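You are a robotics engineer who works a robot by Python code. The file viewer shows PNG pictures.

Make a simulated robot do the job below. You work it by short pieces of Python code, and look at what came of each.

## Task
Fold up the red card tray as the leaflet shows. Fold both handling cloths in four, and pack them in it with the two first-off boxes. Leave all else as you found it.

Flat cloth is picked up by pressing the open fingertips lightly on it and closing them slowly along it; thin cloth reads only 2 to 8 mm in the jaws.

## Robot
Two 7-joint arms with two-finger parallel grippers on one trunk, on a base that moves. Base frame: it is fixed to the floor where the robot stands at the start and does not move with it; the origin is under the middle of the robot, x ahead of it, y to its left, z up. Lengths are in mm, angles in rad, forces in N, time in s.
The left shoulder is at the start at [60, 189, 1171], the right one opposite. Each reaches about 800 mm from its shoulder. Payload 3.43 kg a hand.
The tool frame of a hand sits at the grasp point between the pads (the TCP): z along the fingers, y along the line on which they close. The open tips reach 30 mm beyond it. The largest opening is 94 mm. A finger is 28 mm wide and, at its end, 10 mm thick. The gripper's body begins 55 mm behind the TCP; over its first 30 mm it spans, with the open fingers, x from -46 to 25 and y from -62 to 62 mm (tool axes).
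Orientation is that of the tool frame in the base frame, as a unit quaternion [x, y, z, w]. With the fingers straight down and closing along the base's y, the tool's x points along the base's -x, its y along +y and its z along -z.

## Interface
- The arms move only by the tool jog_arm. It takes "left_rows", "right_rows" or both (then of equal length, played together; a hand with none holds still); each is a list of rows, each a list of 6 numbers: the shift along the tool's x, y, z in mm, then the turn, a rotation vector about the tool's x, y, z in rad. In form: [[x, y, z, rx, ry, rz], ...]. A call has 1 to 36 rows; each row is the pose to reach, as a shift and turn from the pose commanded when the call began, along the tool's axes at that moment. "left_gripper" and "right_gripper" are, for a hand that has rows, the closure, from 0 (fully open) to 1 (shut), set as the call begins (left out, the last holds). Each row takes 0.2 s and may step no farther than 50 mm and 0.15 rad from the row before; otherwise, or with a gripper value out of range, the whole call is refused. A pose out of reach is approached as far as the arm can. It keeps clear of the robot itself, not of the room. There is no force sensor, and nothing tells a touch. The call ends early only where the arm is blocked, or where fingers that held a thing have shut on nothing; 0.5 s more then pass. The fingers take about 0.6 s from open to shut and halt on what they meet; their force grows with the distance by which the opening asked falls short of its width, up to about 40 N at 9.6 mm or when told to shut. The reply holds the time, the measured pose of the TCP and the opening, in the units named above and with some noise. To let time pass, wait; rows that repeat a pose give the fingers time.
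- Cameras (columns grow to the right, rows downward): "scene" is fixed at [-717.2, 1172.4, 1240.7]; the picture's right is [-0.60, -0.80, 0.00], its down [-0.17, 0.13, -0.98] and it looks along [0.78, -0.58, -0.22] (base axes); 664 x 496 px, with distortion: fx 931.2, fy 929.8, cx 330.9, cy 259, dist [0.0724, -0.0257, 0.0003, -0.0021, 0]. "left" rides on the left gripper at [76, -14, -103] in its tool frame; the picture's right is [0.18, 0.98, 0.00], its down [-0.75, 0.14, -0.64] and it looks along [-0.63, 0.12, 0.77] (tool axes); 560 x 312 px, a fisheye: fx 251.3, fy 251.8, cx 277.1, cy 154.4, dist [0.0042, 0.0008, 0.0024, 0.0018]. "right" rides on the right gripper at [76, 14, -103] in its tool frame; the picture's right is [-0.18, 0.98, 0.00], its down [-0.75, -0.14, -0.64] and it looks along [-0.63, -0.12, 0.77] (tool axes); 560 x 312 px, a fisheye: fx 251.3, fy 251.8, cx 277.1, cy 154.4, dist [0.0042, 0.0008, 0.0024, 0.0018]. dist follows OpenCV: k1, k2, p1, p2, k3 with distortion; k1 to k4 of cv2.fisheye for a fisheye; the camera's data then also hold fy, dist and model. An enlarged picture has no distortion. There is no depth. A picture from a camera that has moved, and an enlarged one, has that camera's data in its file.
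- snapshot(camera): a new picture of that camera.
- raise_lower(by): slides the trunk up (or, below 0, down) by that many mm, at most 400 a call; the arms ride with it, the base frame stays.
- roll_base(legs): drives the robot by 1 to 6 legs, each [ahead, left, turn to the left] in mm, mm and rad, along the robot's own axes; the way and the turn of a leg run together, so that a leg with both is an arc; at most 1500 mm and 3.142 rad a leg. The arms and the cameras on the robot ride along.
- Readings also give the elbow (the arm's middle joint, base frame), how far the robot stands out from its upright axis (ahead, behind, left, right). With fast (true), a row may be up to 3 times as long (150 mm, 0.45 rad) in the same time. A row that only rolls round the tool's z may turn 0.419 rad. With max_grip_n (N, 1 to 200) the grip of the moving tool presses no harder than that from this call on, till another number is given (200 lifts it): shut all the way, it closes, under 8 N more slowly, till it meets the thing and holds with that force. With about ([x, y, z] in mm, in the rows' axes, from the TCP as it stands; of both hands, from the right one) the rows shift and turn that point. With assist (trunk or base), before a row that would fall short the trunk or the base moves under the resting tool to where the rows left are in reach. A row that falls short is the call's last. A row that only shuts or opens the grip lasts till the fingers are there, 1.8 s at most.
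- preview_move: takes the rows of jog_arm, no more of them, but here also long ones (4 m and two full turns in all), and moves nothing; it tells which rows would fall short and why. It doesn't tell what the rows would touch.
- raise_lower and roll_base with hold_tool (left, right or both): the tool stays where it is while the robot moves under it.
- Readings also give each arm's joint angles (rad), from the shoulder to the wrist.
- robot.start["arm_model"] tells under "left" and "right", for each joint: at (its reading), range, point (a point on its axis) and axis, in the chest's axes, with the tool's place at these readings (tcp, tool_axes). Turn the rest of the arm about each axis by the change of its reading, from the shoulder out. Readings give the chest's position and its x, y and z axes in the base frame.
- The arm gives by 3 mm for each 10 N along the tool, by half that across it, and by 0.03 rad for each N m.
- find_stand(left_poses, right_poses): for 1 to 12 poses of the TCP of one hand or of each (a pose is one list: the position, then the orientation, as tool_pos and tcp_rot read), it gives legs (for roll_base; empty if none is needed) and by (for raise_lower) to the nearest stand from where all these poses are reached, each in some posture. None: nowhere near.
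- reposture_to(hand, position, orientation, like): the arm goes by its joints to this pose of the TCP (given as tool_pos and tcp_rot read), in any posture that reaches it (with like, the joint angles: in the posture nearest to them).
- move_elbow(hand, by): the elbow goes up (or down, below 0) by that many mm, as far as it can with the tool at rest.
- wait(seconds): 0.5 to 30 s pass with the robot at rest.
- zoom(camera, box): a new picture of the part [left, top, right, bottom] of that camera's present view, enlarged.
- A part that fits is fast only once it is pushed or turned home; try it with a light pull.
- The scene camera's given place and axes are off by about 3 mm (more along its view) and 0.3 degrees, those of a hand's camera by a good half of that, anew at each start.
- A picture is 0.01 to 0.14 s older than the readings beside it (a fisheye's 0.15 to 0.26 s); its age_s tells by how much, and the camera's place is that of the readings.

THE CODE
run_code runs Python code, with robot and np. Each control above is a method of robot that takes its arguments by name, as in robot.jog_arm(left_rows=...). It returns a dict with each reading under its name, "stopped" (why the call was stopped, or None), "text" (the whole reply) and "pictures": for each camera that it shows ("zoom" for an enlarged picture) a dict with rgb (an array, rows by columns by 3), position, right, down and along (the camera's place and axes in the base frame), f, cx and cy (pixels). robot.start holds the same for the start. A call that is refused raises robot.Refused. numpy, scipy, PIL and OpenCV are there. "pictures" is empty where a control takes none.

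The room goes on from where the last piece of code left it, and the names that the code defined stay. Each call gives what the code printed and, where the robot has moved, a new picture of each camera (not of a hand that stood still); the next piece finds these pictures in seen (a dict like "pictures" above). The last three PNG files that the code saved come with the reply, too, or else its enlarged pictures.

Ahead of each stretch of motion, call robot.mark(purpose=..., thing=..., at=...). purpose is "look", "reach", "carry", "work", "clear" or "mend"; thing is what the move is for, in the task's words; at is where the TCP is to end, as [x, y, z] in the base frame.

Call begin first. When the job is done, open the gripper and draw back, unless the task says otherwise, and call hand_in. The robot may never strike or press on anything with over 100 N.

Request:
begin()

```text
The code runs in /workdir/runs/start0.
time_s: 0.0
left_tool_pos: [334.9, 98.2, 999.3]
left_tcp_rot: [0.0, 1.0, 0.001, -0.003]
left_gripper_width: 94.0
left_joint angles: [-0.318, 0.155, 0.464, 2.093, 0.002, 0.433, 0.318]
left_elbow: [198.0, 143.9, 1436.9]
right_tool_pos: [313.1, -167.5, 962.2]
right_tcp_rot: [0.0, 1.0, -0.001, 0.003]
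right_gripper_width: 94.0
right_joint angles: [-0.087, 0.211, 0.487, 2.236, -0.014, 0.202, 0.101]
right_elbow: [221.0, -174.8, 1425.0]
trunk travel left (down, up): [-743.0, 247.0]
robot x, y, heading: [1.5, 4.5, -0.003]
stands out: [390.0, 230.0, 270.0, 260.0]
chest position: [1.2, -0.2, 1170.3]
chest axes: [[1.0, 0.0, -0.0011], [0.0, 1.0, 0.0002], [0.0011, -0.0002, 1.0]]
at 0 s; pictures: scene, right, left
```

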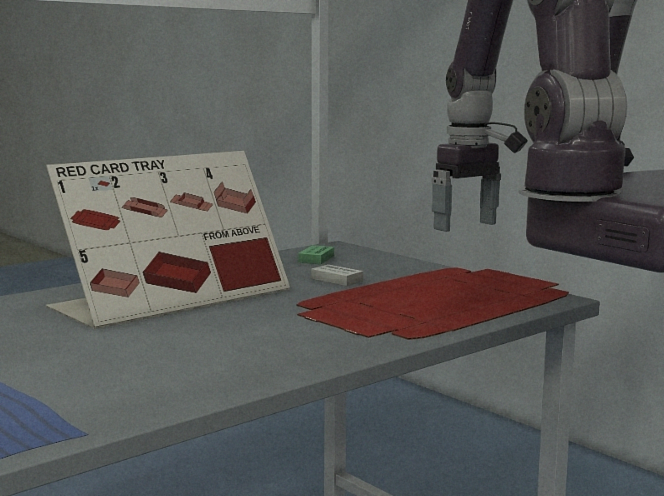

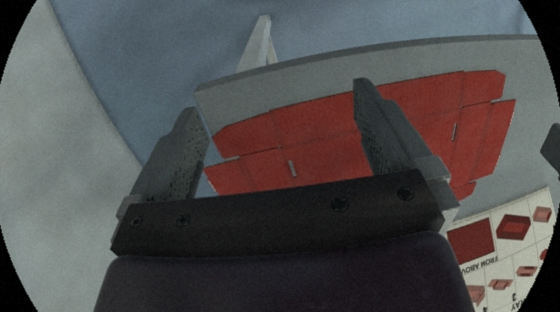

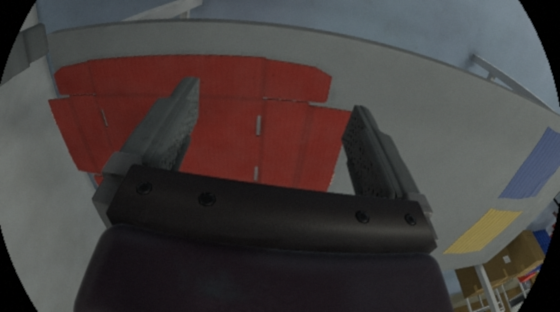

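```python
from PIL import Image
import json
print(robot.start.keys())
print({k:(v if k!='rgb' else v.shape) for k,v in robot.start['pictures']['scene'].items()})
print({k:(v if k!='rgb' else v.shape) for k,v in robot.start['pictures']['left'].items()})
print(robot.start['arm_model'])
r=robot.zoom(camera='scene',box=[40,140,300,335])
print(r['text'])
r=robot.zoom(camera='scene',box=[55,165,165,247])
r=robot.zoom(camera='scene',box=[150,160,270,250])
```

```text
dict_keys(['stopped', 'text', 'time_s', 'left_tool_pos', 'left_tcp_rot', 'left_gripper_width', 'left_joint angles', 'left_elbow', 'right_tool_pos', 'right_tcp_rot', 'right_gripper_width', 'right_joint angles', 'right_elbow', 'trunk travel left (down, up)', 'robot x, y, heading', 'stands out', 'chest position', 'chest axes', 'pictures', 'arm_model'])
{'position': array([-717.2, 1172.4, 1240.7]), 'right': array([-0.5988, -0.8009,  0.    ]), 'down': array([-0.1743,  0.1303, -0.976 ]), 'along': array([ 0.7817, -0.5844, -0.2176]), 'f': 931.2, 'cx': 330.9, 'cy': 259.0, 'fy': 929.8, 'dist': array([ 0.0724, -0.0257,  0.0003, -0.0021,  0.    ]), 'model': 'radial', 'age_s': 0.043, 'rgb': (496, 664, 3)}
{'position': array([ 258.5,   83.8, 1102.8]), 'right': array([-0.1854,  0.9827,  0.0011]), 'down': array([0.7569, 0.1421, 0.6379]), 'along': array([ 0.6266,  0.1191, -0.7702]), 'f': 251.3, 'cx': 277.1, 'cy': 154.4, 'fy': 251.8, 'dist': array([0.0042, 0.0008, 0.0024, 0.0018]), 'model': 'fisheye', 'age_s': 0.173, 'rgb': (312, 560, 3)}
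{'left': {'at': [-0.31817, 0.15446, 0.46443, 2.09282, 0.00105, 0.43354, 0.3173], 'range': [[-2.25147, 2.25147], [-0.31416, 2.70526], [-0.45379, 1.65806], [0.03491, 2.56563], [-2.86234, 2.86234], [-2.00713, 0.95993], [-3.00197, 3.00197]], 'point': [[58.8, 189.0, -99.6], [58.7, 189.0, 0.4], [81.8, 181.4, 157.3], [196.0, 143.8, 266.6], [260.2, 122.6, 202.5], [333.2, 98.6, 35.4], [333.0, 98.7, -34.6]], 'axis': [[-0.0011, 0.0002, 1.0], [0.3129, 0.9498, 0.0002], [0.3129, 0.9498, 0.0002], [0.3129, 0.9498, 0.0002], [-0.3967, 0.1305, 0.9086], [0.312, 0.9501, -0.0002], [0.0027, -0.0006, 1.0]], 'slides': [False, False, False, False, False, False, False], 'tcp': [332.6, 98.8, -169.6], 'tool_axes': [[-1.0, 0.0, 0.0027], [0.0, 1.0, 0.0006], [-0.0027, 0.0006, -1.0]]}, 'right': {'at': [-0.08779, 0.21049, 0.48695, 2.23524, -0.01396, 0.20333, 0.10158], 'range': [[-2.25147, 2.25147], [-0.31416, 2.70526], [-0.45379, 1.65806], [0.03491, 2.56563], [-2.86234, 2.86234], [-2.00713, 0.95993], [-3.00197, 3.00197]], 'point': [[58.8, -188.6, -99.5], [58.7, -188.6, 0.5], [91.6, -185.7, 155.8], [219.5, -174.4, 255.4], [271.3, -169.9, 178.0], [309.5, -166.6, -1.9], [310.0, -166.7, -71.9]], 'axis': [[0.0011, -0.0002, -1.0], [-0.0876, 0.9962, -0.0003], [-0.0876, 0.9962, -0.0003], [-0.0876, 0.9962, -0.0003], [0.2078, 0.018, -0.978], [-0.1013, 0.9949, -0.0032], [0.0071, -0.0025, -1.0]], 'slides': [False, False, False, False, False, False, False], 'tcp': [311.0, -167.1, -206.9], 'tool_axes': [[-1.0, 0.0001, -0.0071], [0.0001, 1.0, -0.0025], [0.0071, -0.0025, -1.0]]}}
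2.55 times; it has an f, cx and cy of its own
at 0 s; pictures: 002_zoom.png, 003_zoom.png, 004_zoom.png
```

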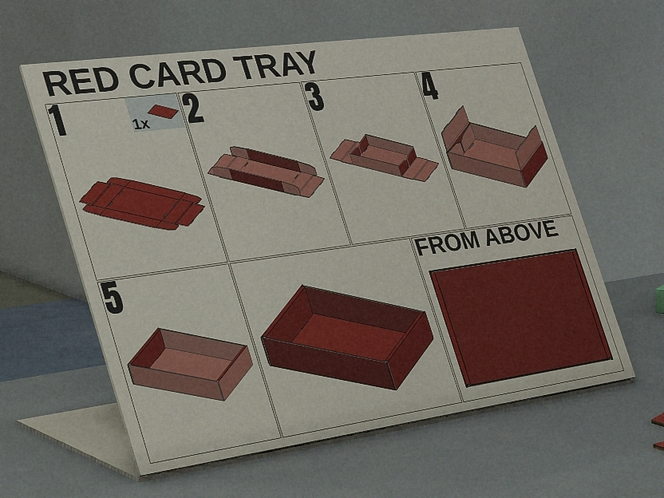

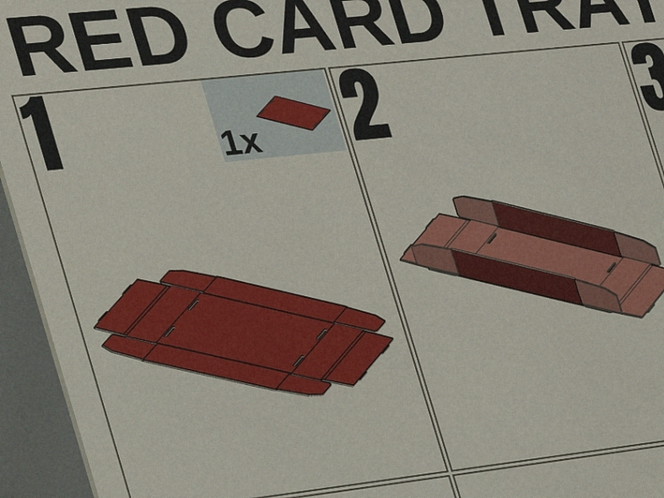

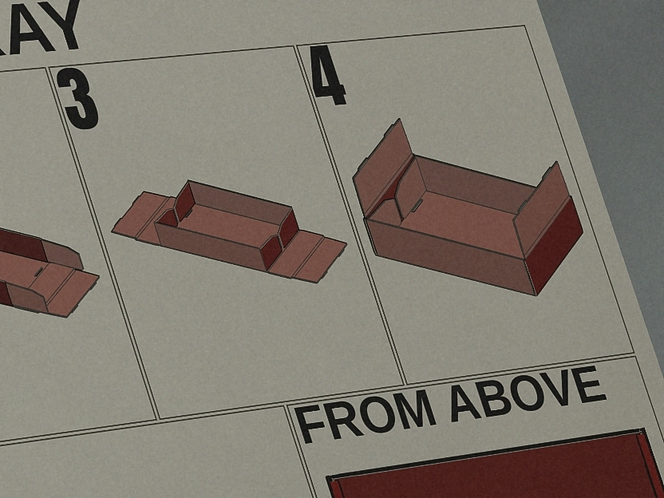

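```python
Z={}
Z['a']=robot.zoom(camera='scene',box=[285,220,595,380])['pictures']['zoom']
Z['b']=robot.zoom(camera='scene',box=[285,255,445,365])['pictures']['zoom']
Z['c']=robot.zoom(camera='scene',box=[430,240,590,350])['pictures']['zoom']
for k in Z: print({kk:(v if kk!='rgb' else v.shape) for kk,v in Z[k].items()})
```

```text
{'position': array([-717.2, 1172.4, 1240.7]), 'right': array([-0.5988, -0.8009,  0.    ]), 'down': array([-0.1743,  0.1303, -0.976 ]), 'along': array([ 0.7817, -0.5844, -0.2176]), 'f': 2001.7, 'cx': 98.4, 'cy': 160.8, 'age_s': 0.043, 'rgb': (498, 664, 3)}
{'position': array([-717.2, 1172.4, 1240.7]), 'right': array([-0.5988, -0.8009,  0.    ]), 'down': array([-0.1743,  0.1303, -0.976 ]), 'along': array([ 0.7817, -0.5844, -0.2176]), 'f': 3866.0, 'cx': 190.5, 'cy': 37.1, 'age_s': 0.043, 'rgb': (498, 664, 3)}
{'position': array([-717.2, 1172.4, 1240.7]), 'right': array([-0.5988, -0.8009,  0.    ]), 'down': array([-0.1743,  0.1303, -0.976 ]), 'along': array([ 0.7817, -0.5844, -0.2176]), 'f': 3886.2, 'cx': -413.5, 'cy': 98.8, 'age_s': 0.043, 'rgb': (498, 664, 3)}
at 0 s; pictures: 005_zoom.png, 006_zoom.png, 007_zoom.png
```

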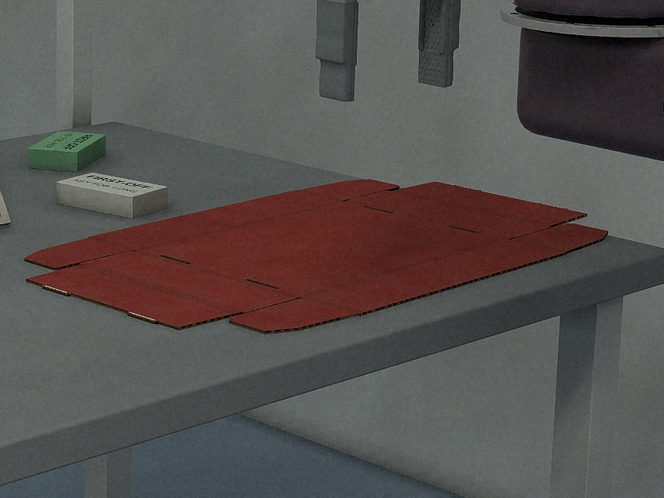

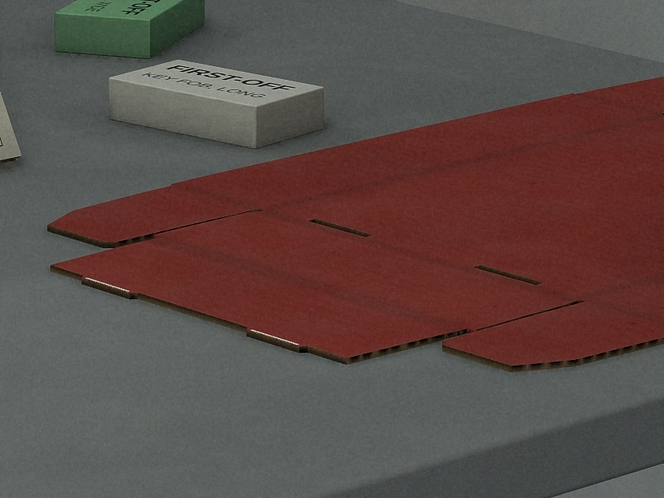

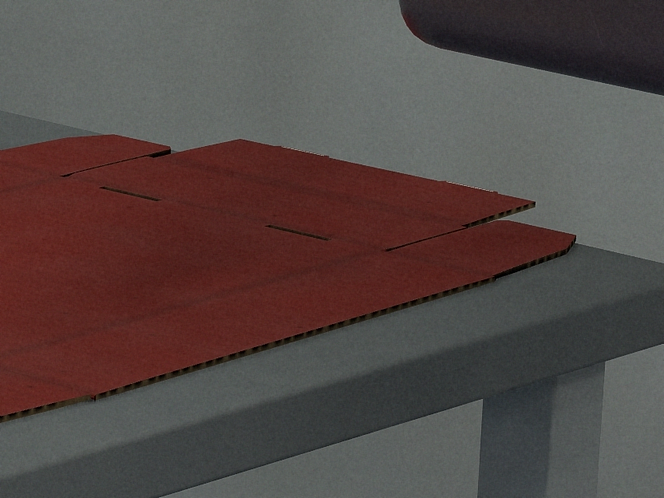

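```python
Z['d']=robot.zoom(camera='scene',box=[280,225,390,305])['pictures']['zoom']
Z['e']=robot.zoom(camera='left',box=[400,100,560,280])['pictures']['zoom']
Z['f']=robot.zoom(camera='scene',box=[0,330,220,496])['pictures']['zoom']
for k in 'def': print({kk:(v if kk!='rgb' else v.shape) for kk,v in Z[k].items()})
```

```text
{'position': array([-717.2, 1172.4, 1240.7]), 'right': array([-0.5988, -0.8009,  0.    ]), 'down': array([-0.1743,  0.1303, -0.976 ]), 'along': array([ 0.7817, -0.5844, -0.2176]), 'f': 5619.3, 'cx': 307.1, 'cy': 212.5, 'age_s': 0.043, 'rgb': (498, 664, 3)}
{'position': array([ 258.5,   83.8, 1102.8]), 'right': array([-0.1854,  0.9827,  0.0011]), 'down': array([0.7569, 0.1421, 0.6379]), 'along': array([ 0.6266,  0.1191, -0.7702]), 'f': 130.5, 'cx': 279.8, 'cy': 279.8, 'age_s': 0.173, 'rgb': (560, 560, 3)}
{'position': array([-717.2, 1172.4, 1240.7]), 'right': array([-0.5988, -0.8009,  0.    ]), 'down': array([-0.1743,  0.1303, -0.976 ]), 'along': array([ 0.7817, -0.5844, -0.2176]), 'f': 2801.9, 'cx': 989.7, 'cy': -211.8, 'age_s': 0.043, 'rgb': (498, 664, 3)}
at 0 s; pictures: 008_zoom.png, 009_zoom.png, 010_zoom.png
```

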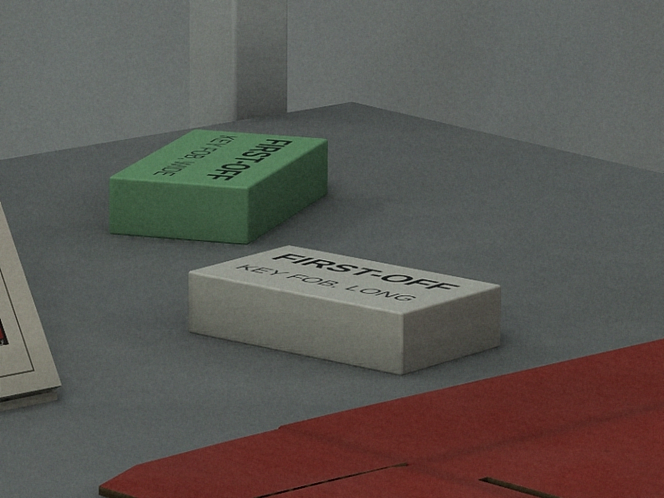

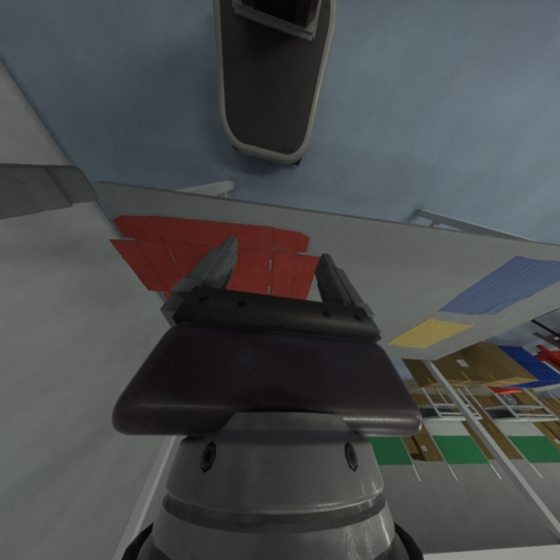

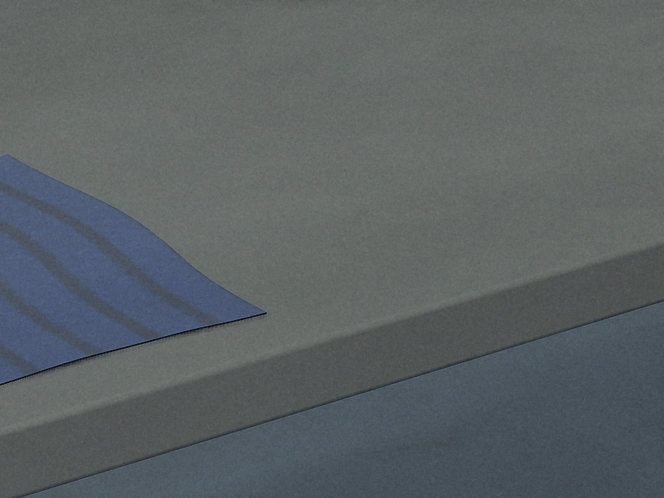

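```python
import cv2
S0=robot.start['pictures']
def ray(P,u,v):
    if P.get('model')=='fisheye':
        K=np.array([[P['f'],0,P['cx']],[0,P['fy'],P['cy']],[0,0,1.]])
        xd=(u-P['cx'])/P['f']; yd=(v-P['cy'])/P['fy']; td=np.hypot(xd,yd); k=P['dist']; t=td
        for _ in range(20): t=td/(1+k[0]*t**2+k[1]*t**4+k[2]*t**6+k[3]*t**8)
        d=np.array([np.sin(t)*xd/max(td,1e-9),np.sin(t)*yd/max(td,1e-9),np.cos(t)])
    elif P.get('model')=='radial':
        K=np.array([[P['f'],0,P['cx']],[0,P['fy'],P['cy']],[0,0,1.]])
        p=cv2.undistortPoints(np.array([[[u,v]]],float),K,np.array(P['dist']))[0,0]
        d=np.array([p[0],p[1],1.])
    else:
        d=np.array([(u-P['cx'])/P['f'],(v-P['cy'])/P.get('fy',P['f']),1.])
    w=d[0]*np.array(P['right'])+d[1]*np.array(P['down'])+d[2]*np.array(P['along'])
    return np.array(P['position'],float),w/np.linalg.norm(w)
def proj(P,X):
    X=np.atleast_2d(np.array(X,float))-np.array(P['position'])
    c=np.stack([X@np.array(P['right']),X@np.array(P['down']),X@np.array(P['along'])],1)
    if P.get('model')=='fisheye':
        r=np.hypot(c[:,0],c[:,1]); t=np.arctan2(r,c[:,2]); k=P['dist']
        td=t*(1+k[0]*t**2+k[1]*t**4+k[2]*t**6+k[3]*t**8)
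        return np.stack([P['cx']+P['f']*td*c[:,0]/np.maximum(r,1e-9),P['cy']+P['fy']*td*c[:,1]/np.maximum(r,1e-9)],1)
    x=c[:,0]/c[:,2]; y=c[:,1]/c[:,2]
    if P.get('model')=='radial':
        k1,k2,p1,p2,k3=P['dist']; r2=x*x+y*y; g=1+k1*r2+k2*r2**2+k3*r2**3
        x,y=x*g+2*p1*x*y+p2*(r2+2*x*x), y*g+p1*(r2+2*y*y)+2*p2*x*y
    return np.stack([P['cx']+P['f']*x,P['cy']+P.get('fy',P['f'])*y],1)
def onz(P,u,v,z):
    o,d=ray(P,u,v); return o+d*(z-o[2])/d[2]
def tri(*obs):
    A=np.zeros((3,3));b=np.zeros(3);R=[]
    for P,u,v in obs:
        o,d=ray(P,u,v);M=np.eye(3)-np.outer(d,d);A+=M;b+=M@o;R.append((o,M))
    X=np.linalg.solve(A,b)
    return X.round(1),[round(float(np.linalg.norm(M@(X-o))),1) for o,M in R]
def info(P): print({kk:(v if kk!='rgb' else v.shape) for kk,v in P.items()})
def save(P,name,s=1,gain=1.0):
    a=P['rgb'] if isinstance(P,dict) else P
    a=np.clip(a.astype(float)*gain,0,255).astype(np.uint8)
    if s!=1: a=cv2.resize(a,None,fx=s,fy=s,interpolation=cv2.INTER_CUBIC)
    Image.fromarray(a).save(name)
Z['l1']=robot.zoom(camera='left',box=[190,40,370,200])['pictures']['zoom']; info(Z['l1'])
Z['l2']=robot.zoom(camera='left',box=[40,40,200,190])['pictures']['zoom']; info(Z['l2'])
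Z['r1']=robot.zoom(camera='right',box=[190,70,370,200])['pictures']['zoom']; info(Z['r1'])
```

```text
{'position': array([ 258.5,   83.8, 1102.8]), 'right': array([-0.1854,  0.9827,  0.0011]), 'down': array([0.7569, 0.1421, 0.6379]), 'along': array([ 0.6266,  0.1191, -0.7702]), 'f': 694.1, 'cx': 269.9, 'cy': 391.3, 'age_s': 0.173, 'rgb': (560, 560, 3)}
{'position': array([ 258.5,   83.8, 1102.8]), 'right': array([-0.1854,  0.9827,  0.0011]), 'down': array([0.7569, 0.1421, 0.6379]), 'along': array([ 0.6266,  0.1191, -0.7702]), 'f': 465.9, 'cx': 708.3, 'cy': 402.5, 'age_s': 0.173, 'rgb': (560, 560, 3)}
{'position': array([ 235.7, -152.6, 1064.5]), 'right': array([ 0.1828,  0.9832, -0.0023]), 'down': array([ 0.7511, -0.1382,  0.6456]), 'along': array([ 0.6344, -0.1197, -0.7636]), 'f': 719.2, 'cx': 270.1, 'cy': 342.2, 'age_s': 0.209, 'rgb': (560, 560, 3)}
at 0 s; pictures: 011_zoom.png, 012_zoom.png, 013_zoom.png
```

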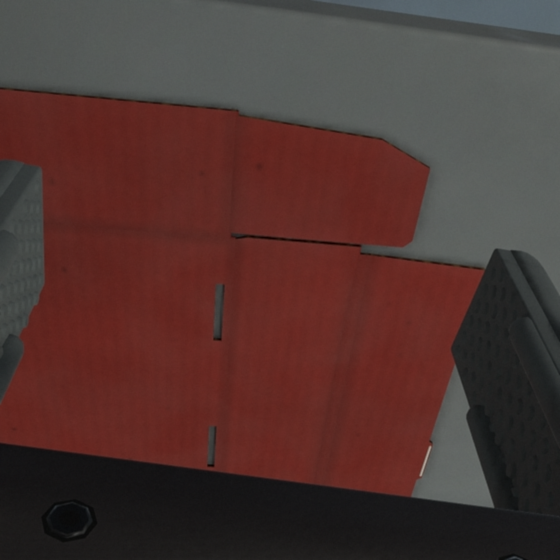

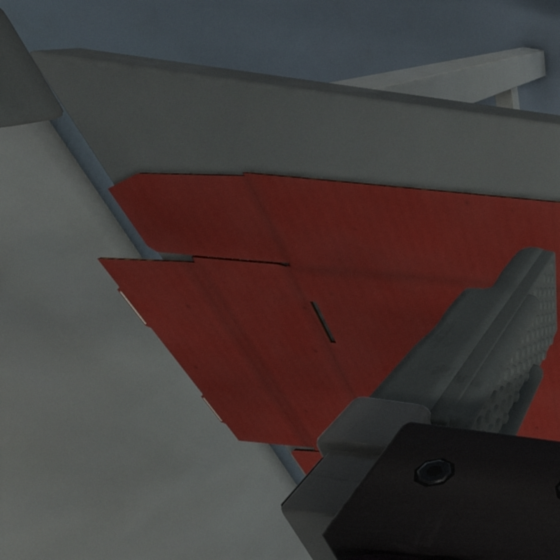

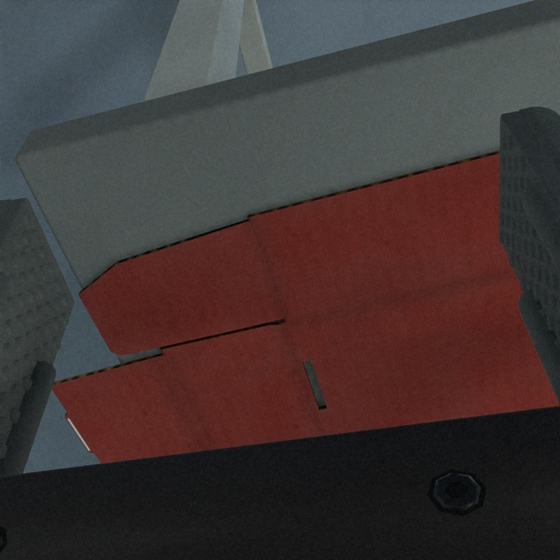

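```python
print('L near slot', tri((Z['l1'],220,284),(Z['b'],538,283)), tri((Z['l1'],217,339),(Z['b'],477,266)))
print('L far slot', tri((Z['l1'],212,426),(Z['b'],368,235)), tri((Z['l1'],211,466),(Z['b'],312,220)))
print('R near slot', tri((Z['r1'],308,362),(Z['l2'],313,302),(Z['c'],327,239)), tri((Z['r1'],323,408),(Z['l2'],333,342),(Z['c'],268,226)))
print('R near slot hands only', tri((Z['r1'],308,362),(Z['l2'],313,302)))
print('L cut end', tri((Z['l1'],232,236),(Z['b'],582,301)))
print('R cut end', tri((Z['r1'],284,321),(Z['l2'],290,265),(Z['c'],386,250)))
print('L ear tip', tri((Z['l1'],430,168),(Z['b'],512,366)))
print('R flap corner', tri((Z['r1'],53,383),(Z['l2'],99,258),(Z['c'],535,201)))
print('table corner', tri((Z['r1'],16,159),(S0['scene'],599,301)))
Z['r2']=robot.zoom(camera='right',box=[380,50,530,200])['pictures']['zoom']; info(Z['r2'])
Z['b2']=robot.zoom(camera='scene',box=[290,280,400,350])['pictures']['zoom']
Z['c2']=robot.zoom(camera='scene',box=[490,255,600,335])['pictures']['zoom']
```

```text
L near slot (array([462. ,  97.9, 775.7]), [6.9, 6.9]) (array([499. , 100.9, 775.1]), [6.6, 6.6])
L far slot (array([568. , 106.7, 774.3]), [6.0, 6.0]) (array([604.5, 110.5, 774.1]), [5.4, 5.4])
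R near slot (array([ 490.5, -179.3,  776.3]), [1.8, 10.0, 9.6]) (array([ 527.3, -176.9,  775.2]), [1.8, 9.6, 8.7])
R near slot hands only (array([ 478.8, -178.4,  786.5]), [3.6, 3.6])
L cut end (array([432. , 100. , 775.6]), [6.7, 6.7])
R cut end (array([ 460.9, -186.5,  776.1]), [2.1, 9.1, 9.2])
L ear tip (array([377.2, 188.3, 777.5]), [6.2, 6.2])
R flap corner (array([ 478.7, -316.1,  778.6]), [3.1, 9.4, 10.8])
table corner (array([ 361.5, -286.3,  769.7]), [6.5, 6.5])
{'position': array([ 235.7, -152.6, 1064.5]), 'right': array([ 0.1828,  0.9832, -0.0023]), 'down': array([ 0.7511, -0.1382,  0.6456]), 'along': array([ 0.6344, -0.1197, -0.7636]), 'f': 440.3, 'cx': -191.9, 'cy': 372.4, 'age_s': 0.209, 'rgb': (560, 560, 3)}
at 0 s; pictures: 014_zoom.png, 015_zoom.png, 016_zoom.png
```

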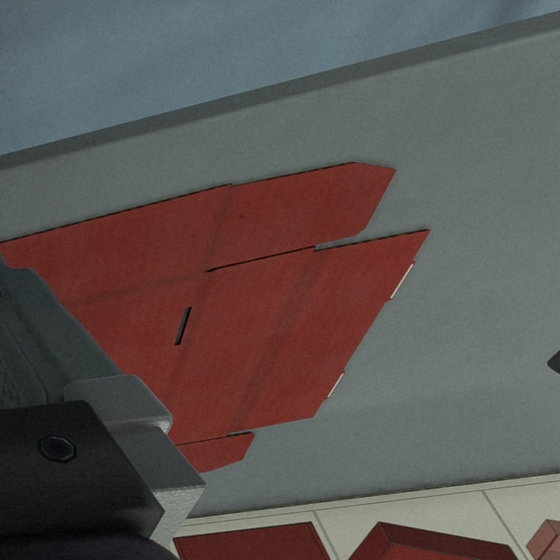

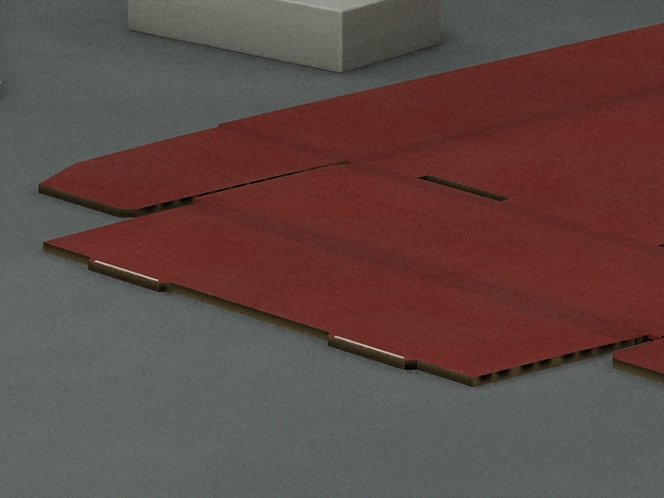

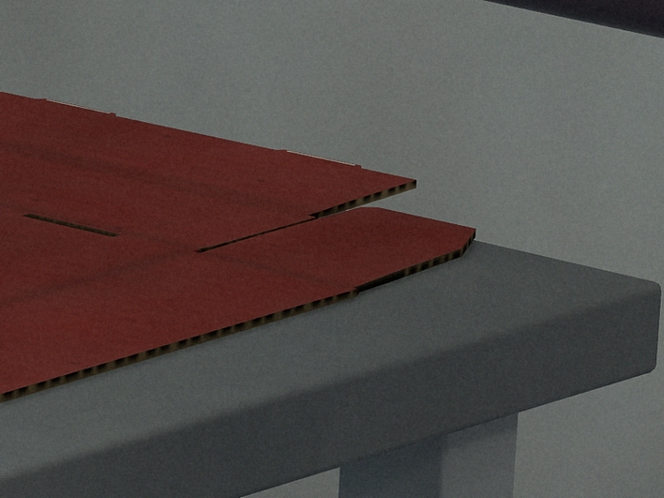

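```python
from scipy.spatial.transform import Rotation as Rot
def Rm(q): return Rot.from_quat(q).as_matrix()
st=robot.start
Z['g']=robot.zoom(camera='scene',box=[415,150,525,240])['pictures']['zoom']
R=Rm(st['left_tcp_rot']);p=np.array(st['left_tool_pos'])
im=np.clip(Z['g']['rgb']*1.6,0,255).astype(np.uint8).copy()
for sy in(1,-1):
    for x in(14,-14):
        for y in(47,57):
            uv=proj(Z['g'],p+R@np.array([x,sy*y,30]))[0]
            print(x,sy*y,uv.round(1))
            cv2.circle(im,tuple(np.int32(uv)),2,(255,0,0),-1)
save(im,'a.png',1.5)
Z['lf']=robot.zoom(camera='left',box=[320,90,440,210])['pictures']['zoom']
save(Z['lf'],'b.png',1.5,1.8)
Z['lf2']=robot.zoom(camera='left',box=[110,60,230,180])['pictures']['zoom']
save(Z['lf2'],'c.png',1.5,1.8)
```

```text
14 47 [267.9 427.6]
14 57 [242.6 431.5]
-14 47 [199.7 413.9]
-14 57 [174.5 417.6]
14 -47 [496.6 393.2]
14 -57 [520.  389.7]
-14 -47 [427.6 380.5]
-14 -57 [450.9 377.1]
at 0 s; pictures: a.png, b.png, c.png
```

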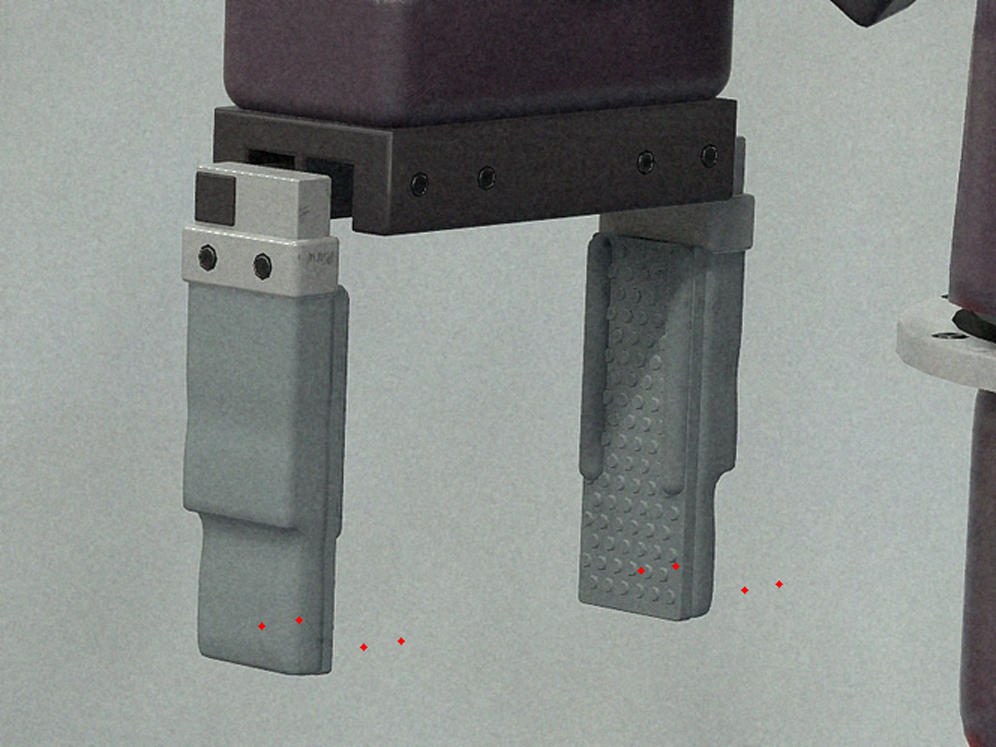

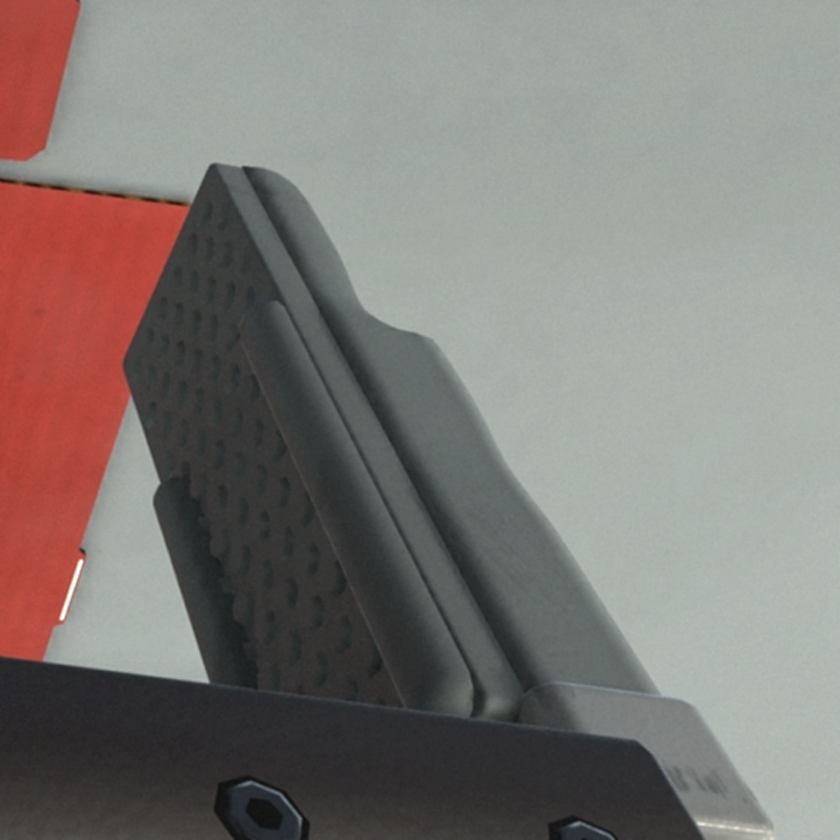

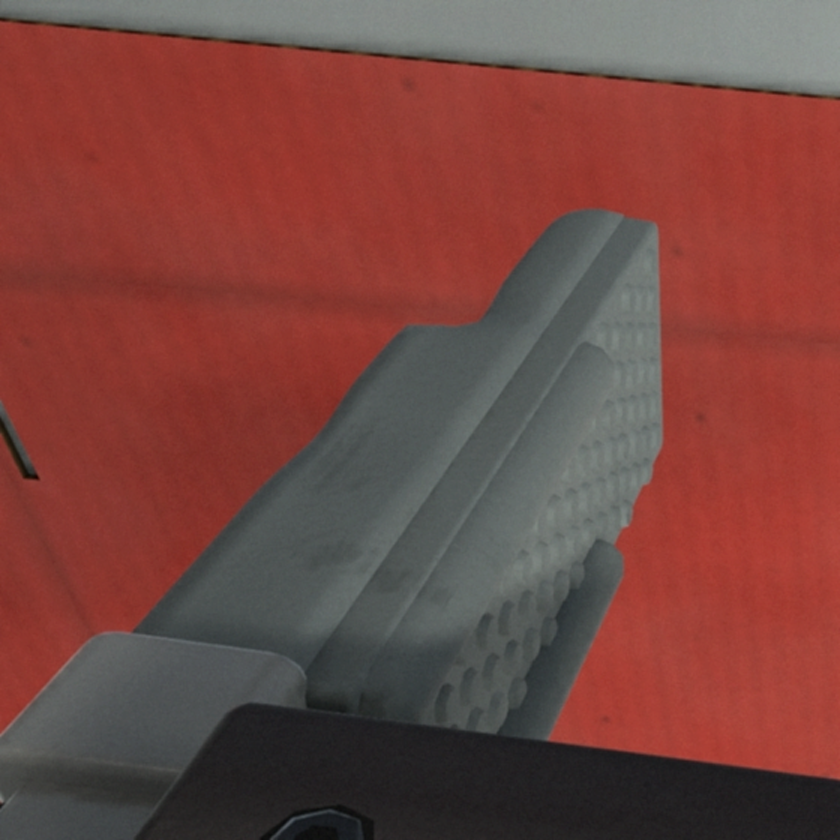

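```python
from scipy.optimize import least_squares
def adj(P,c):
    Q=dict(P); Rr=Rot.from_rotvec(c[3:6]).as_matrix()
    Q['position']=np.array(P['position'])+c[:3]
    for k in('right','down','along'): Q[k]=Rr@np.array(P[k])
    return Q
cam={'a':0,'b':0,'c':0,'d':0,'b2':0,'c2':0,'g':0,'f':0,'l1':1,'l2':1,'lf':1,'lf2':1,'e':1,'r1':2,'r2':2}
pts={
'Lncut':[('l1',232,236),('b',582,301),('r2',206,271)],
'Lns1':[('l1',220,284),('b',538,283),('r2',188,308)],
'Lns2':[('l1',217,339),('b',477,266),('r2',178,345)],
'Lfs1':[('l1',212,426),('b',368,235)],
'Lfs2':[('l1',211,466),('b',312,220)],
'Lneartip':[('l1',430,168),('b',512,366),('r2',396,169)],
'Lflapn':[('b',347,357),('r2',429,229)],
'Lflapf':[('b',51,266),('r2',316,416)],
'Rns1':[('r1',308,362),('l2',313,302),('c',327,239)],
'Rns2':[('r1',323,408),('l2',333,342),('c',268,226)],
'Rncut':[('r1',284,321),('l2',290,265),('c',386,250)],
'Rflapn':[('r1',53,383),('l2',99,258),('c',535,201)],
'Rflapf':[('l2',238,440),('c',240,139)],
'Rneartip':[('r1',80,293),('l2',110,188),('c',575,236)],
'Rnwall':[('r1',248,216),('l2',246,173),('c',494,275)],
'Lnwall':[('l1',238,111),('r2',232,184),('c',94,395)],
}
names=list(pts)
X0=np.array([tri(*[(Z[k],u,v) for k,u,v in pts[n]])[0] for n in names])
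Rl=Rm(st['left_tcp_rot']);pl=np.array(st['left_tool_pos'])
fing=[([14,47,30],331/1.5,672/1.5),([14,-47,30],682/1.5,620/1.5),([-14,-47,30],579/1.5,602/1.5),([-14,57,30],198/1.5,655/1.5)]
def res(x):
    C=x[:18].reshape(3,6);X=x[18:].reshape(-1,3);r=[]
    for i,n in enumerate(names):
        for k,u,v in pts[n]:
            r+=list((proj(adj(Z[k],C[cam[k]]),X[i])[0]-[u,v])/1.2)
    for t,u,v in fing:
        r+=list((proj(adj(Z['g'],C[0]),pl+Rl@np.array(t)+C[1,:3])[0]-[u,v])/5)
    r+=list(C[0,:3]/3)+list(C[0,3:]/0.005)
    for j in(1,2): r+=list(C[j,:3]/2.5)+list(C[j,3:]/0.006)
    zs=[X[names.index(n),2] for n in['Lncut','Lns1','Lns2','Lfs1','Lfs2','Rns1','Rns2','Rncut']]
    r+=list((np.array(zs)-np.mean(zs))/0.3)
    return np.array(r)
sol=least_squares(res,np.r_[np.zeros(18),X0.ravel()],x_scale=np.r_[np.tile([1,1,1,.002,.002,.002],3),np.ones(X0.size)])
C=sol.x[:18].reshape(3,6);X=sol.x[18:].reshape(-1,3)
np.set_printoptions(suppress=True,precision=3,linewidth=150)
print(C,sol.cost)
for n,x in zip(names,X):print(n,x.round(1))
```

```text
[[-1.454 -1.706  0.796 -0.005  0.001 -0.006]
 [ 1.734 -0.713 -1.065  0.    -0.01   0.001]
 [-0.724  1.897  0.512  0.003  0.005 -0.003]] 12.751068740051906
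Lncut [426.5  95.3 784.2]
Lns1 [456.   93.3 784.3]
Lns2 [491.3  97.  784.4]
Lfs1 [558.3 102.7 784.3]
Lfs2 [593.5 106.6 784.3]
Lneartip [374.4 181.3 784.2]
Lflapn [421.3 227.1 784.4]
Lflapf [599.4 246.4 784.9]
Rns1 [ 482.1 -177.7  784.4]
Rns2 [ 517.1 -174.6  784.3]
Rncut [ 453.  -184.9  784.2]
Rflapn [ 471.2 -313.3  785.2]
Rflapf [ 655.9 -301.7  783.2]
Rneartip [ 418.5 -278.8  783.8]
Rnwall [ 392.6 -190.   783.7]
Lnwall [365.7  88.6 783.9]
at 0 s; pictures: none, as the robot has not moved
```

```python
CS=C[0].copy()
def topview(P,z,c,ang,hx,hy,s=2):
    # picture: up = +x' (away from robot), left = +y'
    u=np.arange(int(2*hy*s));v=np.arange(int(2*hx*s));U,V=np.meshgrid(u,v)
    yb=hy-U/s;xb=hx-V/s
    Xw=np.stack([c[0]+xb*np.cos(ang)-yb*np.sin(ang),c[1]+xb*np.sin(ang)+yb*np.cos(ang),np.full(xb.shape,z)],-1).reshape(-1,3)
    uv=proj(P,Xw).reshape(xb.shape+(2,)).astype(np.float32)
    if P.get('model')!='fisheye':
        bad=((Xw-P['position'])@P['along']<=0).reshape(xb.shape); uv[bad]=-10
    return cv2.remap(P['rgb'],uv[...,0],uv[...,1],cv2.INTER_CUBIC)
def grid(im,hx,hy,s,step=20,gain=1.7):
    im=np.clip(im.astype(float)*gain,0,255).astype(np.uint8).copy(); o=im.copy()
    for y in range(-int(hy//step)*step,int(hy)+1,step):
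        u=int(round((hy-y)*s)); cv2.line(o,(u,0),(u,im.shape[0]),(0,255,255) if y%100==0 else (255,255,255),1)
    for x in range(-int(hx//step)*step,int(hx)+1,step):
        v=int(round((hx-x)*s)); cv2.line(o,(0,v),(im.shape[1],v),(0,255,255) if x%100==0 else (255,255,255),1)
    im=cv2.addWeighted(im,.75,o,.25,0)
    for y in range(-int(hy//step)*step,int(hy)+1,step):
        if (y//step)%2==0: cv2.putText(im,str(y),(int((hy-y)*s)-10,10),0,.35,(255,255,0),1)
    for x in range(-int(hx//step)*step,int(hx)+1,step):
        if (x//step)%2==0: cv2.putText(im,str(x),(0,int((hx-x)*s)+4),0,.35,(255,255,0),1)
    return im
P_=dict(zip(names,X))
d=(P_['Lns1']+P_['Lns2']+P_['Lncut']-P_['Rns1']-P_['Rns2']-P_['Rncut']);ang=np.arctan2(-d[0],d[1]);print(ang)
ex=np.array([np.cos(ang),np.sin(ang)]);ey=np.array([-np.sin(ang),np.cos(ang)])
mL=(P_['Lns1']+P_['Lns2']+P_['Lfs1']+P_['Lfs2'])[:2]/4
half=((P_['Lns1']+P_['Lns2']-P_['Rns1']-P_['Rns2'])[:2]@ey)/4
cen=mL-half*ey;print(cen,half)
for n in names: print(n,((P_[n][:2]-cen)@ex).round(1),((P_[n][:2]-cen)@ey).round(1))
ims=[topview(adj(Z[k],C[cam[k]]),784.2,cen,ang,190,300,2) for k in('a','l1','r1','r2')]
save(grid(ims[0],190,300,2),'a.png')
save(grid(topview(adj(Z['l1'],C[1]),784.2,cen+ey*170-ex*60,ang,120,120,4),120,120,4,10),'b.png')
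sc=topview(adj(S0['scene'],C[0]),781,[700,400],0,450,800,0.8)
lf=topview(adj(S0['left'],C[1]),781,[700,400],0,450,800,0.8)
save(np.vstack([grid(sc,450,800,.8,50),grid(lf,450,800,.8,50)]),'c.png')
```

```text
0.09496288210542055
[537.709 -35.754] 136.28150099073505
Lncut -98.2 141.0
Lns1 -69.1 136.2
Lns2 -33.6 136.5
Lfs1 33.6 135.9
Lfs2 69.0 136.4
Lneartip -142.0 231.5
Lflapn -91.0 272.7
Lflapf 88.2 275.0
Rns1 -68.8 -136.0
Rns2 -33.7 -136.3
Rncut -98.5 -140.5
Rflapn -92.5 -270.0
Rflapf 92.4 -276.0
Rneartip -141.7 -230.6
Rnwall -159.0 -139.8
Lnwall -159.4 140.1
at 0 s; pictures: a.png, b.png, c.png
```

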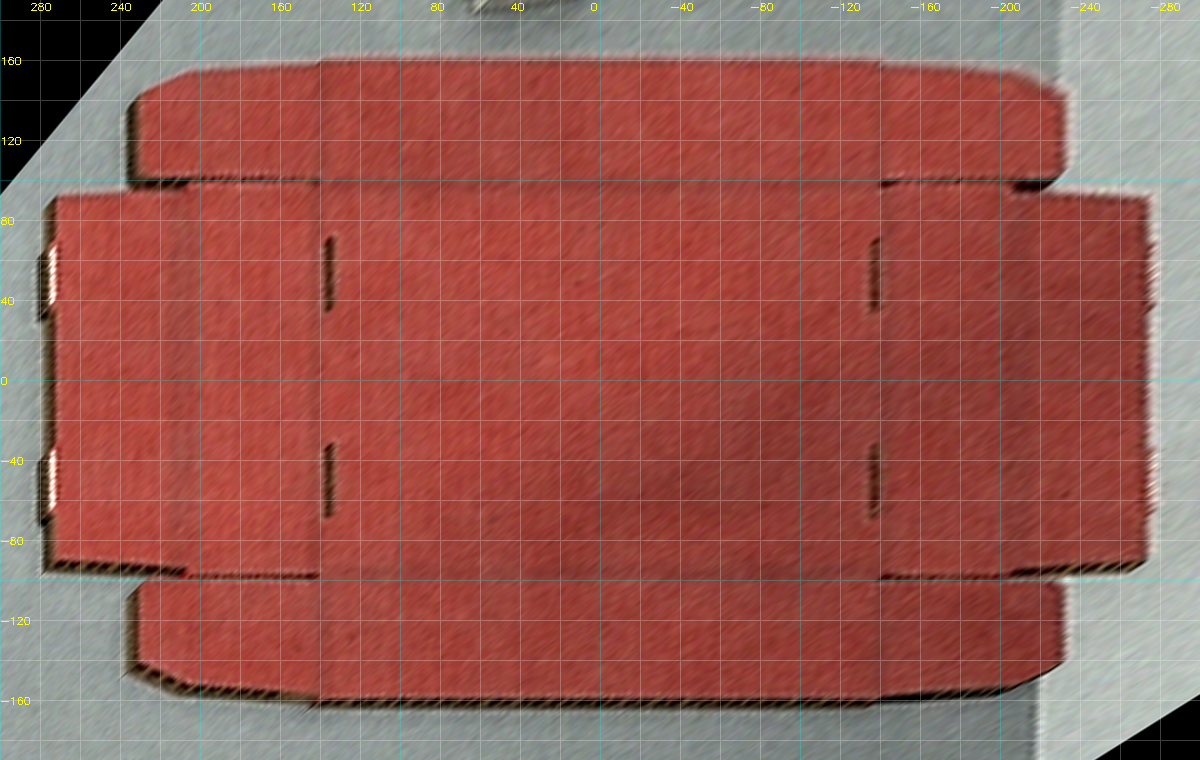

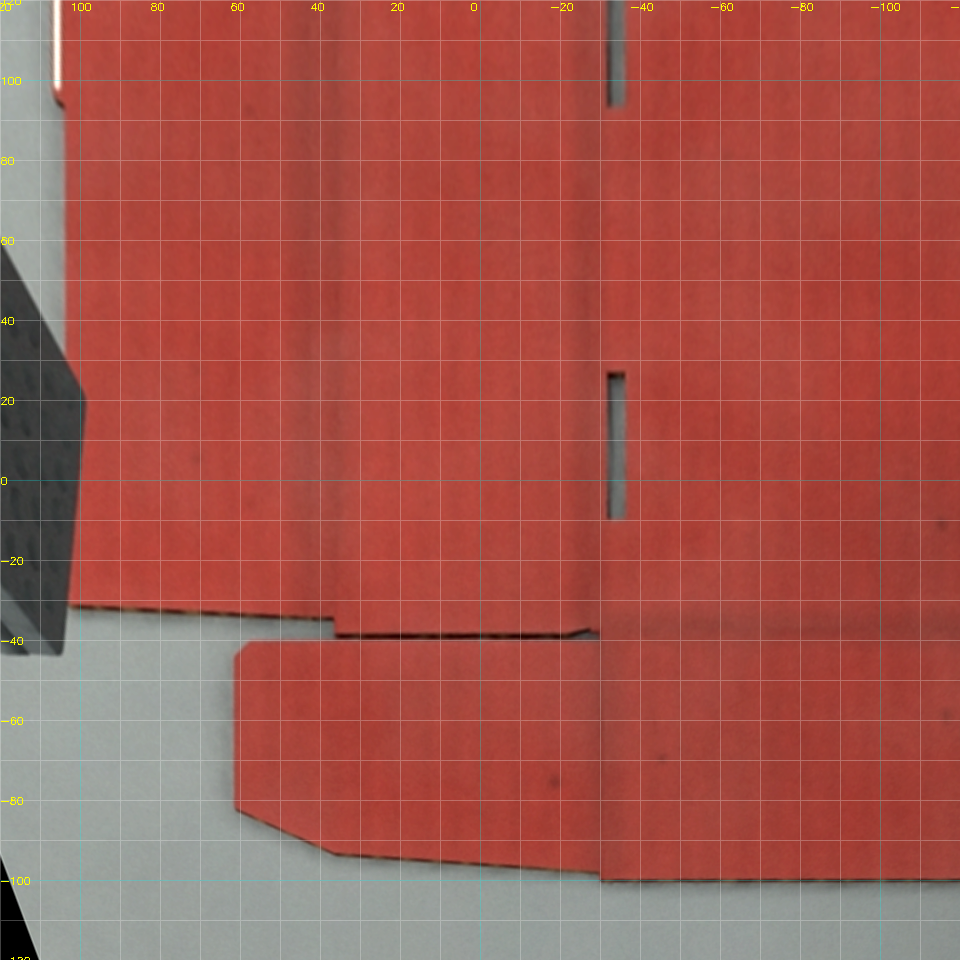

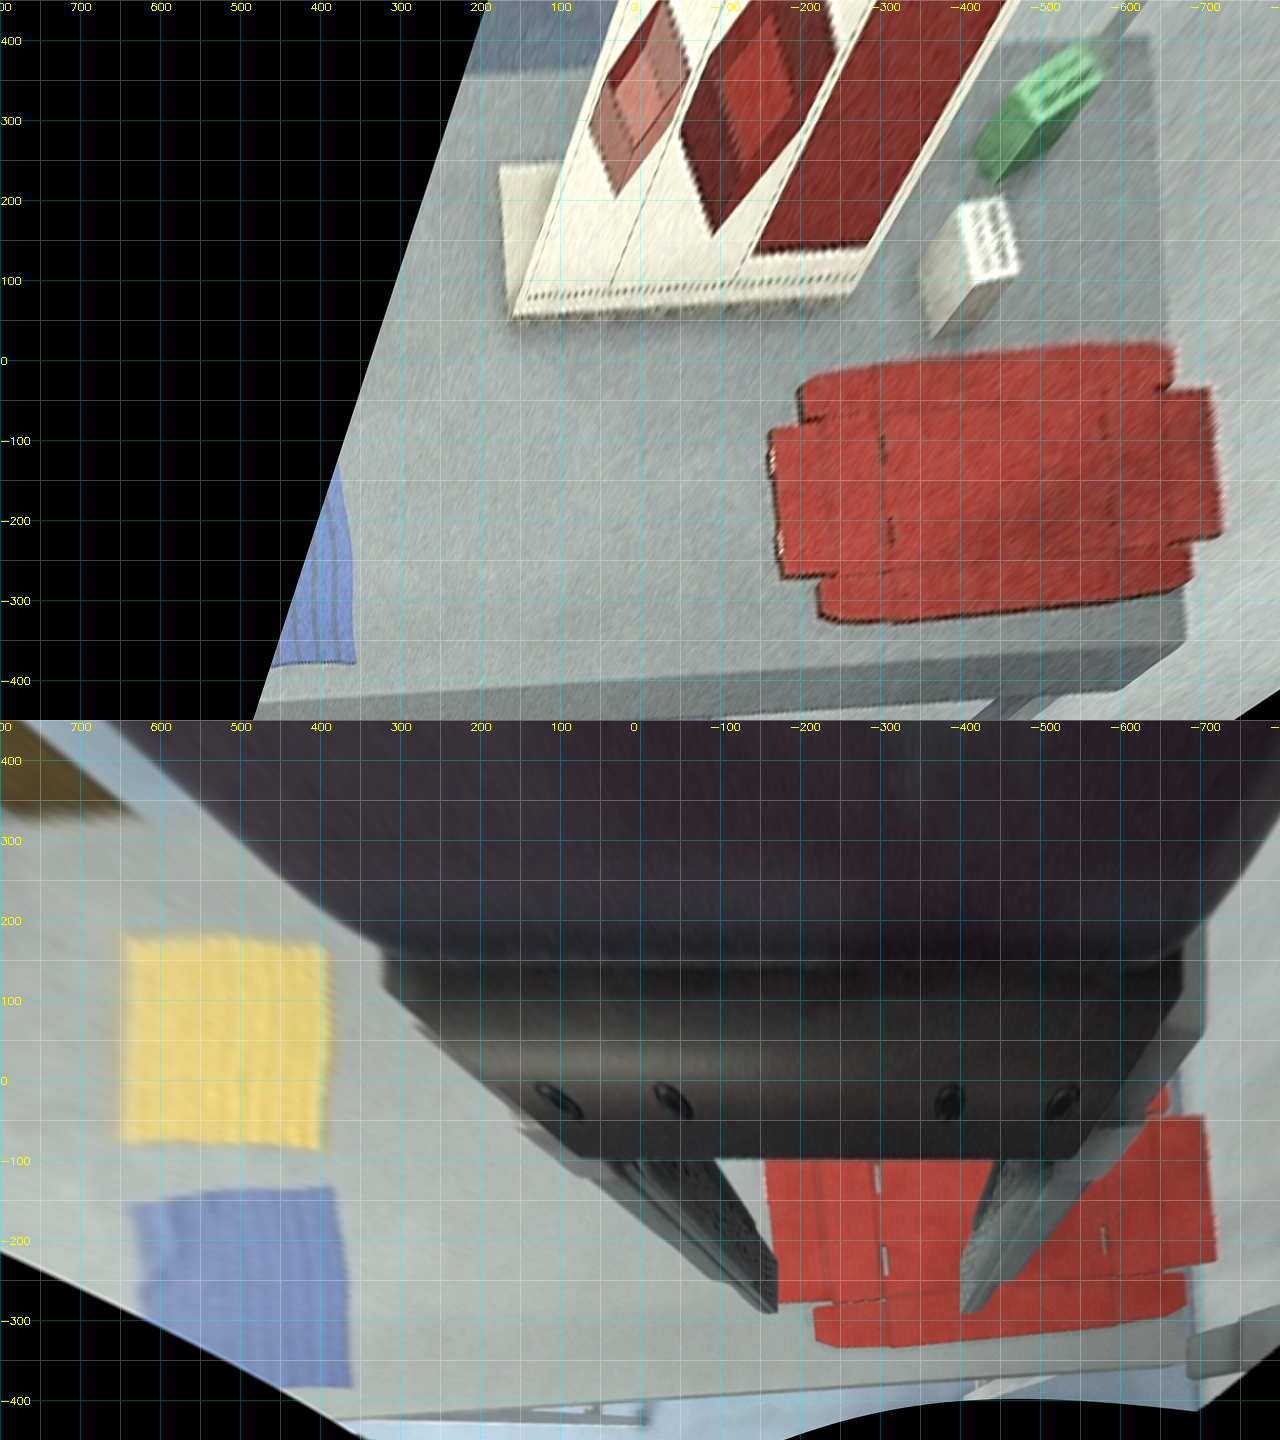

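```python
AM=robot.start['arm_model']
def fk(h,q,allpts=False):
    m=AM[h];T=np.eye(4);pts_=[]
    for i in range(7):
        p=np.array(m['point'][i]);a=np.array(m['axis'][i]);a=a/np.linalg.norm(a)
        pts_.append(T[:3,:3]@p+T[:3,3])
        Rj=Rot.from_rotvec(a*(q[i]-m['at'][i])).as_matrix();Tj=np.eye(4);Tj[:3,:3]=Rj;Tj[:3,3]=p-Rj@p;T=T@Tj
    p=T[:3,:3]@np.array(m['tcp'])+T[:3,3];Rt=T[:3,:3]@np.array(m['tool_axes']).T
    return (p,Rt,np.array(pts_)) if allpts else (p,Rt)
def ik(h,p,Rt,chest=(0,0,1171),yaw=0,q0=None,marg=0.03):
    m=AM[h];lo,hi=np.array(m['range']).T;Rc=Rot.from_euler('z',yaw).as_matrix()
    pc=Rc.T@(np.array(p,float)-chest);Rc2=Rc.T@Rt
    q0=np.clip(np.array(m['at'] if q0 is None else q0),lo+marg+1e-3,hi-marg-1e-3)
    def r(q):
        a,b=fk(h,q);return np.r_[(a-pc),200*Rot.from_matrix(b@Rc2.T).as_rotvec(),0.3*(q-q0)]
    s=least_squares(r,q0,bounds=(lo+marg,hi-marg))
    return s.x,np.linalg.norm(s.fun[:6])
R0=np.diag([-1.,1,-1])
def Rz(a): return Rot.from_euler('z',a).as_matrix()
def Ry(a): return Rot.from_euler('y',a).as_matrix()
def Rx(a): return Rot.from_euler('x',a).as_matrix()
for cz in(1071,1171,1271):
  for r_ in(180,220,260,300,400,450,500,540,570):
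    q,e=ik('right',[60+r_,-189,812],R0,chest=(0,0,cz));print(cz,r_,q.round(2),round(e,1))
Z['e2']=robot.zoom(camera='right',box=[0,0,560,312])['pictures']['zoom'];info(Z['e2'])
fl=topview(adj(Z['e'],C[1]),0,[400,0],0,700,700,0.6)
fr=topview(adj(Z['e2'],C[2]),0,[400,0],0,700,700,0.6)
save(np.hstack([grid(fl,700,700,.6,50),grid(fr,700,700,.6,50)]),'a.png')
save(Z['e2'],'b.png',1.5,1.5)
```

```text
1071 180 [ 0.    0.24  0.72  2.34 -0.   -0.15 -0.  ] 0.0
1071 220 [ 0.    0.3   0.64  2.24 -0.01 -0.04  0.  ] 0.0
1071 260 [ 0.    0.38  0.57  2.13  0.    0.07 -0.  ] 0.0
1071 300 [ 0.    0.46  0.5   2.01  0.    0.18 -0.  ] 0.0
1071 400 [ 0.    0.69  0.33  1.68  0.    0.44 -0.  ] 0.0
1071 450 [ 0.    0.83  0.24  1.48  0.    0.58 -0.  ] 0.0
1071 500 [ 0.    1.    0.14  1.26  0.    0.75 -0.  ] 0.0
1071 540 [ 0.    1.17  0.04  1.02  0.    0.91 -0.  ] 0.0
1071 570 [ 0.    1.36 -0.21  1.02  0.    0.93 -0.  ] 10.1
1171 180 [ 0.    0.6   0.89  2.04 -0.   -0.39 -0.  ] 0.0
1171 220 [ 0.    0.65  0.77  1.98 -0.   -0.26 -0.  ] 0.0
1171 260 [ 0.    0.7   0.67  1.91 -0.   -0.14 -0.  ] 0.0
1171 300 [ 0.    0.76  0.59  1.82 -0.01 -0.02  0.01] 0.0
1171 400 [ 0.    0.96  0.37  1.53  0.    0.28 -0.  ] 0.0
1171 450 [ 0.    1.09  0.26  1.35  0.    0.45 -0.  ] 0.0
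1171 500 [ 0.    1.26  0.13  1.12  0.    0.63 -0.  ] 0.0
1171 540 [ 0.    1.45  0.01  0.86  0.    0.82 -0.  ] 0.0
1171 570 [ 0.    1.66 -0.21  0.74  0.    0.93 -0.  ] 7.0
1271 180 [ 0.    1.02  0.86  1.74 -0.   -0.48 -0.  ] 0.0
1271 220 [ 0.    1.04  0.76  1.7  -0.   -0.36 -0.  ] 0.0
1271 260 [ 0.    1.07  0.66  1.65 -0.   -0.24 -0.  ] 0.0
1271 300 [ 0.    1.12  0.56  1.58 -0.   -0.11  0.  ] 0.0
1271 400 [ 0.    1.29  0.33  1.31  0.    0.22 -0.  ] 0.0
1271 450 [ 0.    1.42  0.2   1.12  0.    0.4  -0.  ] 0.0
1271 500 [ 0.    1.62  0.04  0.85  0.    0.63 -0.  ] 0.0
1271 540 [ 0.    1.96 -0.21  0.45  0.    0.93 -0.  ] 3.7
1271 570 [ 0.    2.   -0.21  0.35  0.    0.93 -0.  ] 23.2
{'position': array([ 235.7, -152.6, 1064.5]), 'right': array([ 0.183,  0.983, -0.002]), 'down': array([ 0.751, -0.138,  0.646]), 'along': array([ 0.634, -0.12 , -0.764]), 'f': 130.5, 'cx': 279.8, 'cy': 279.8, 'age_s': 0.209, 'rgb': (560, 560, 3)}
at 0 s; pictures: a.png, b.png
```

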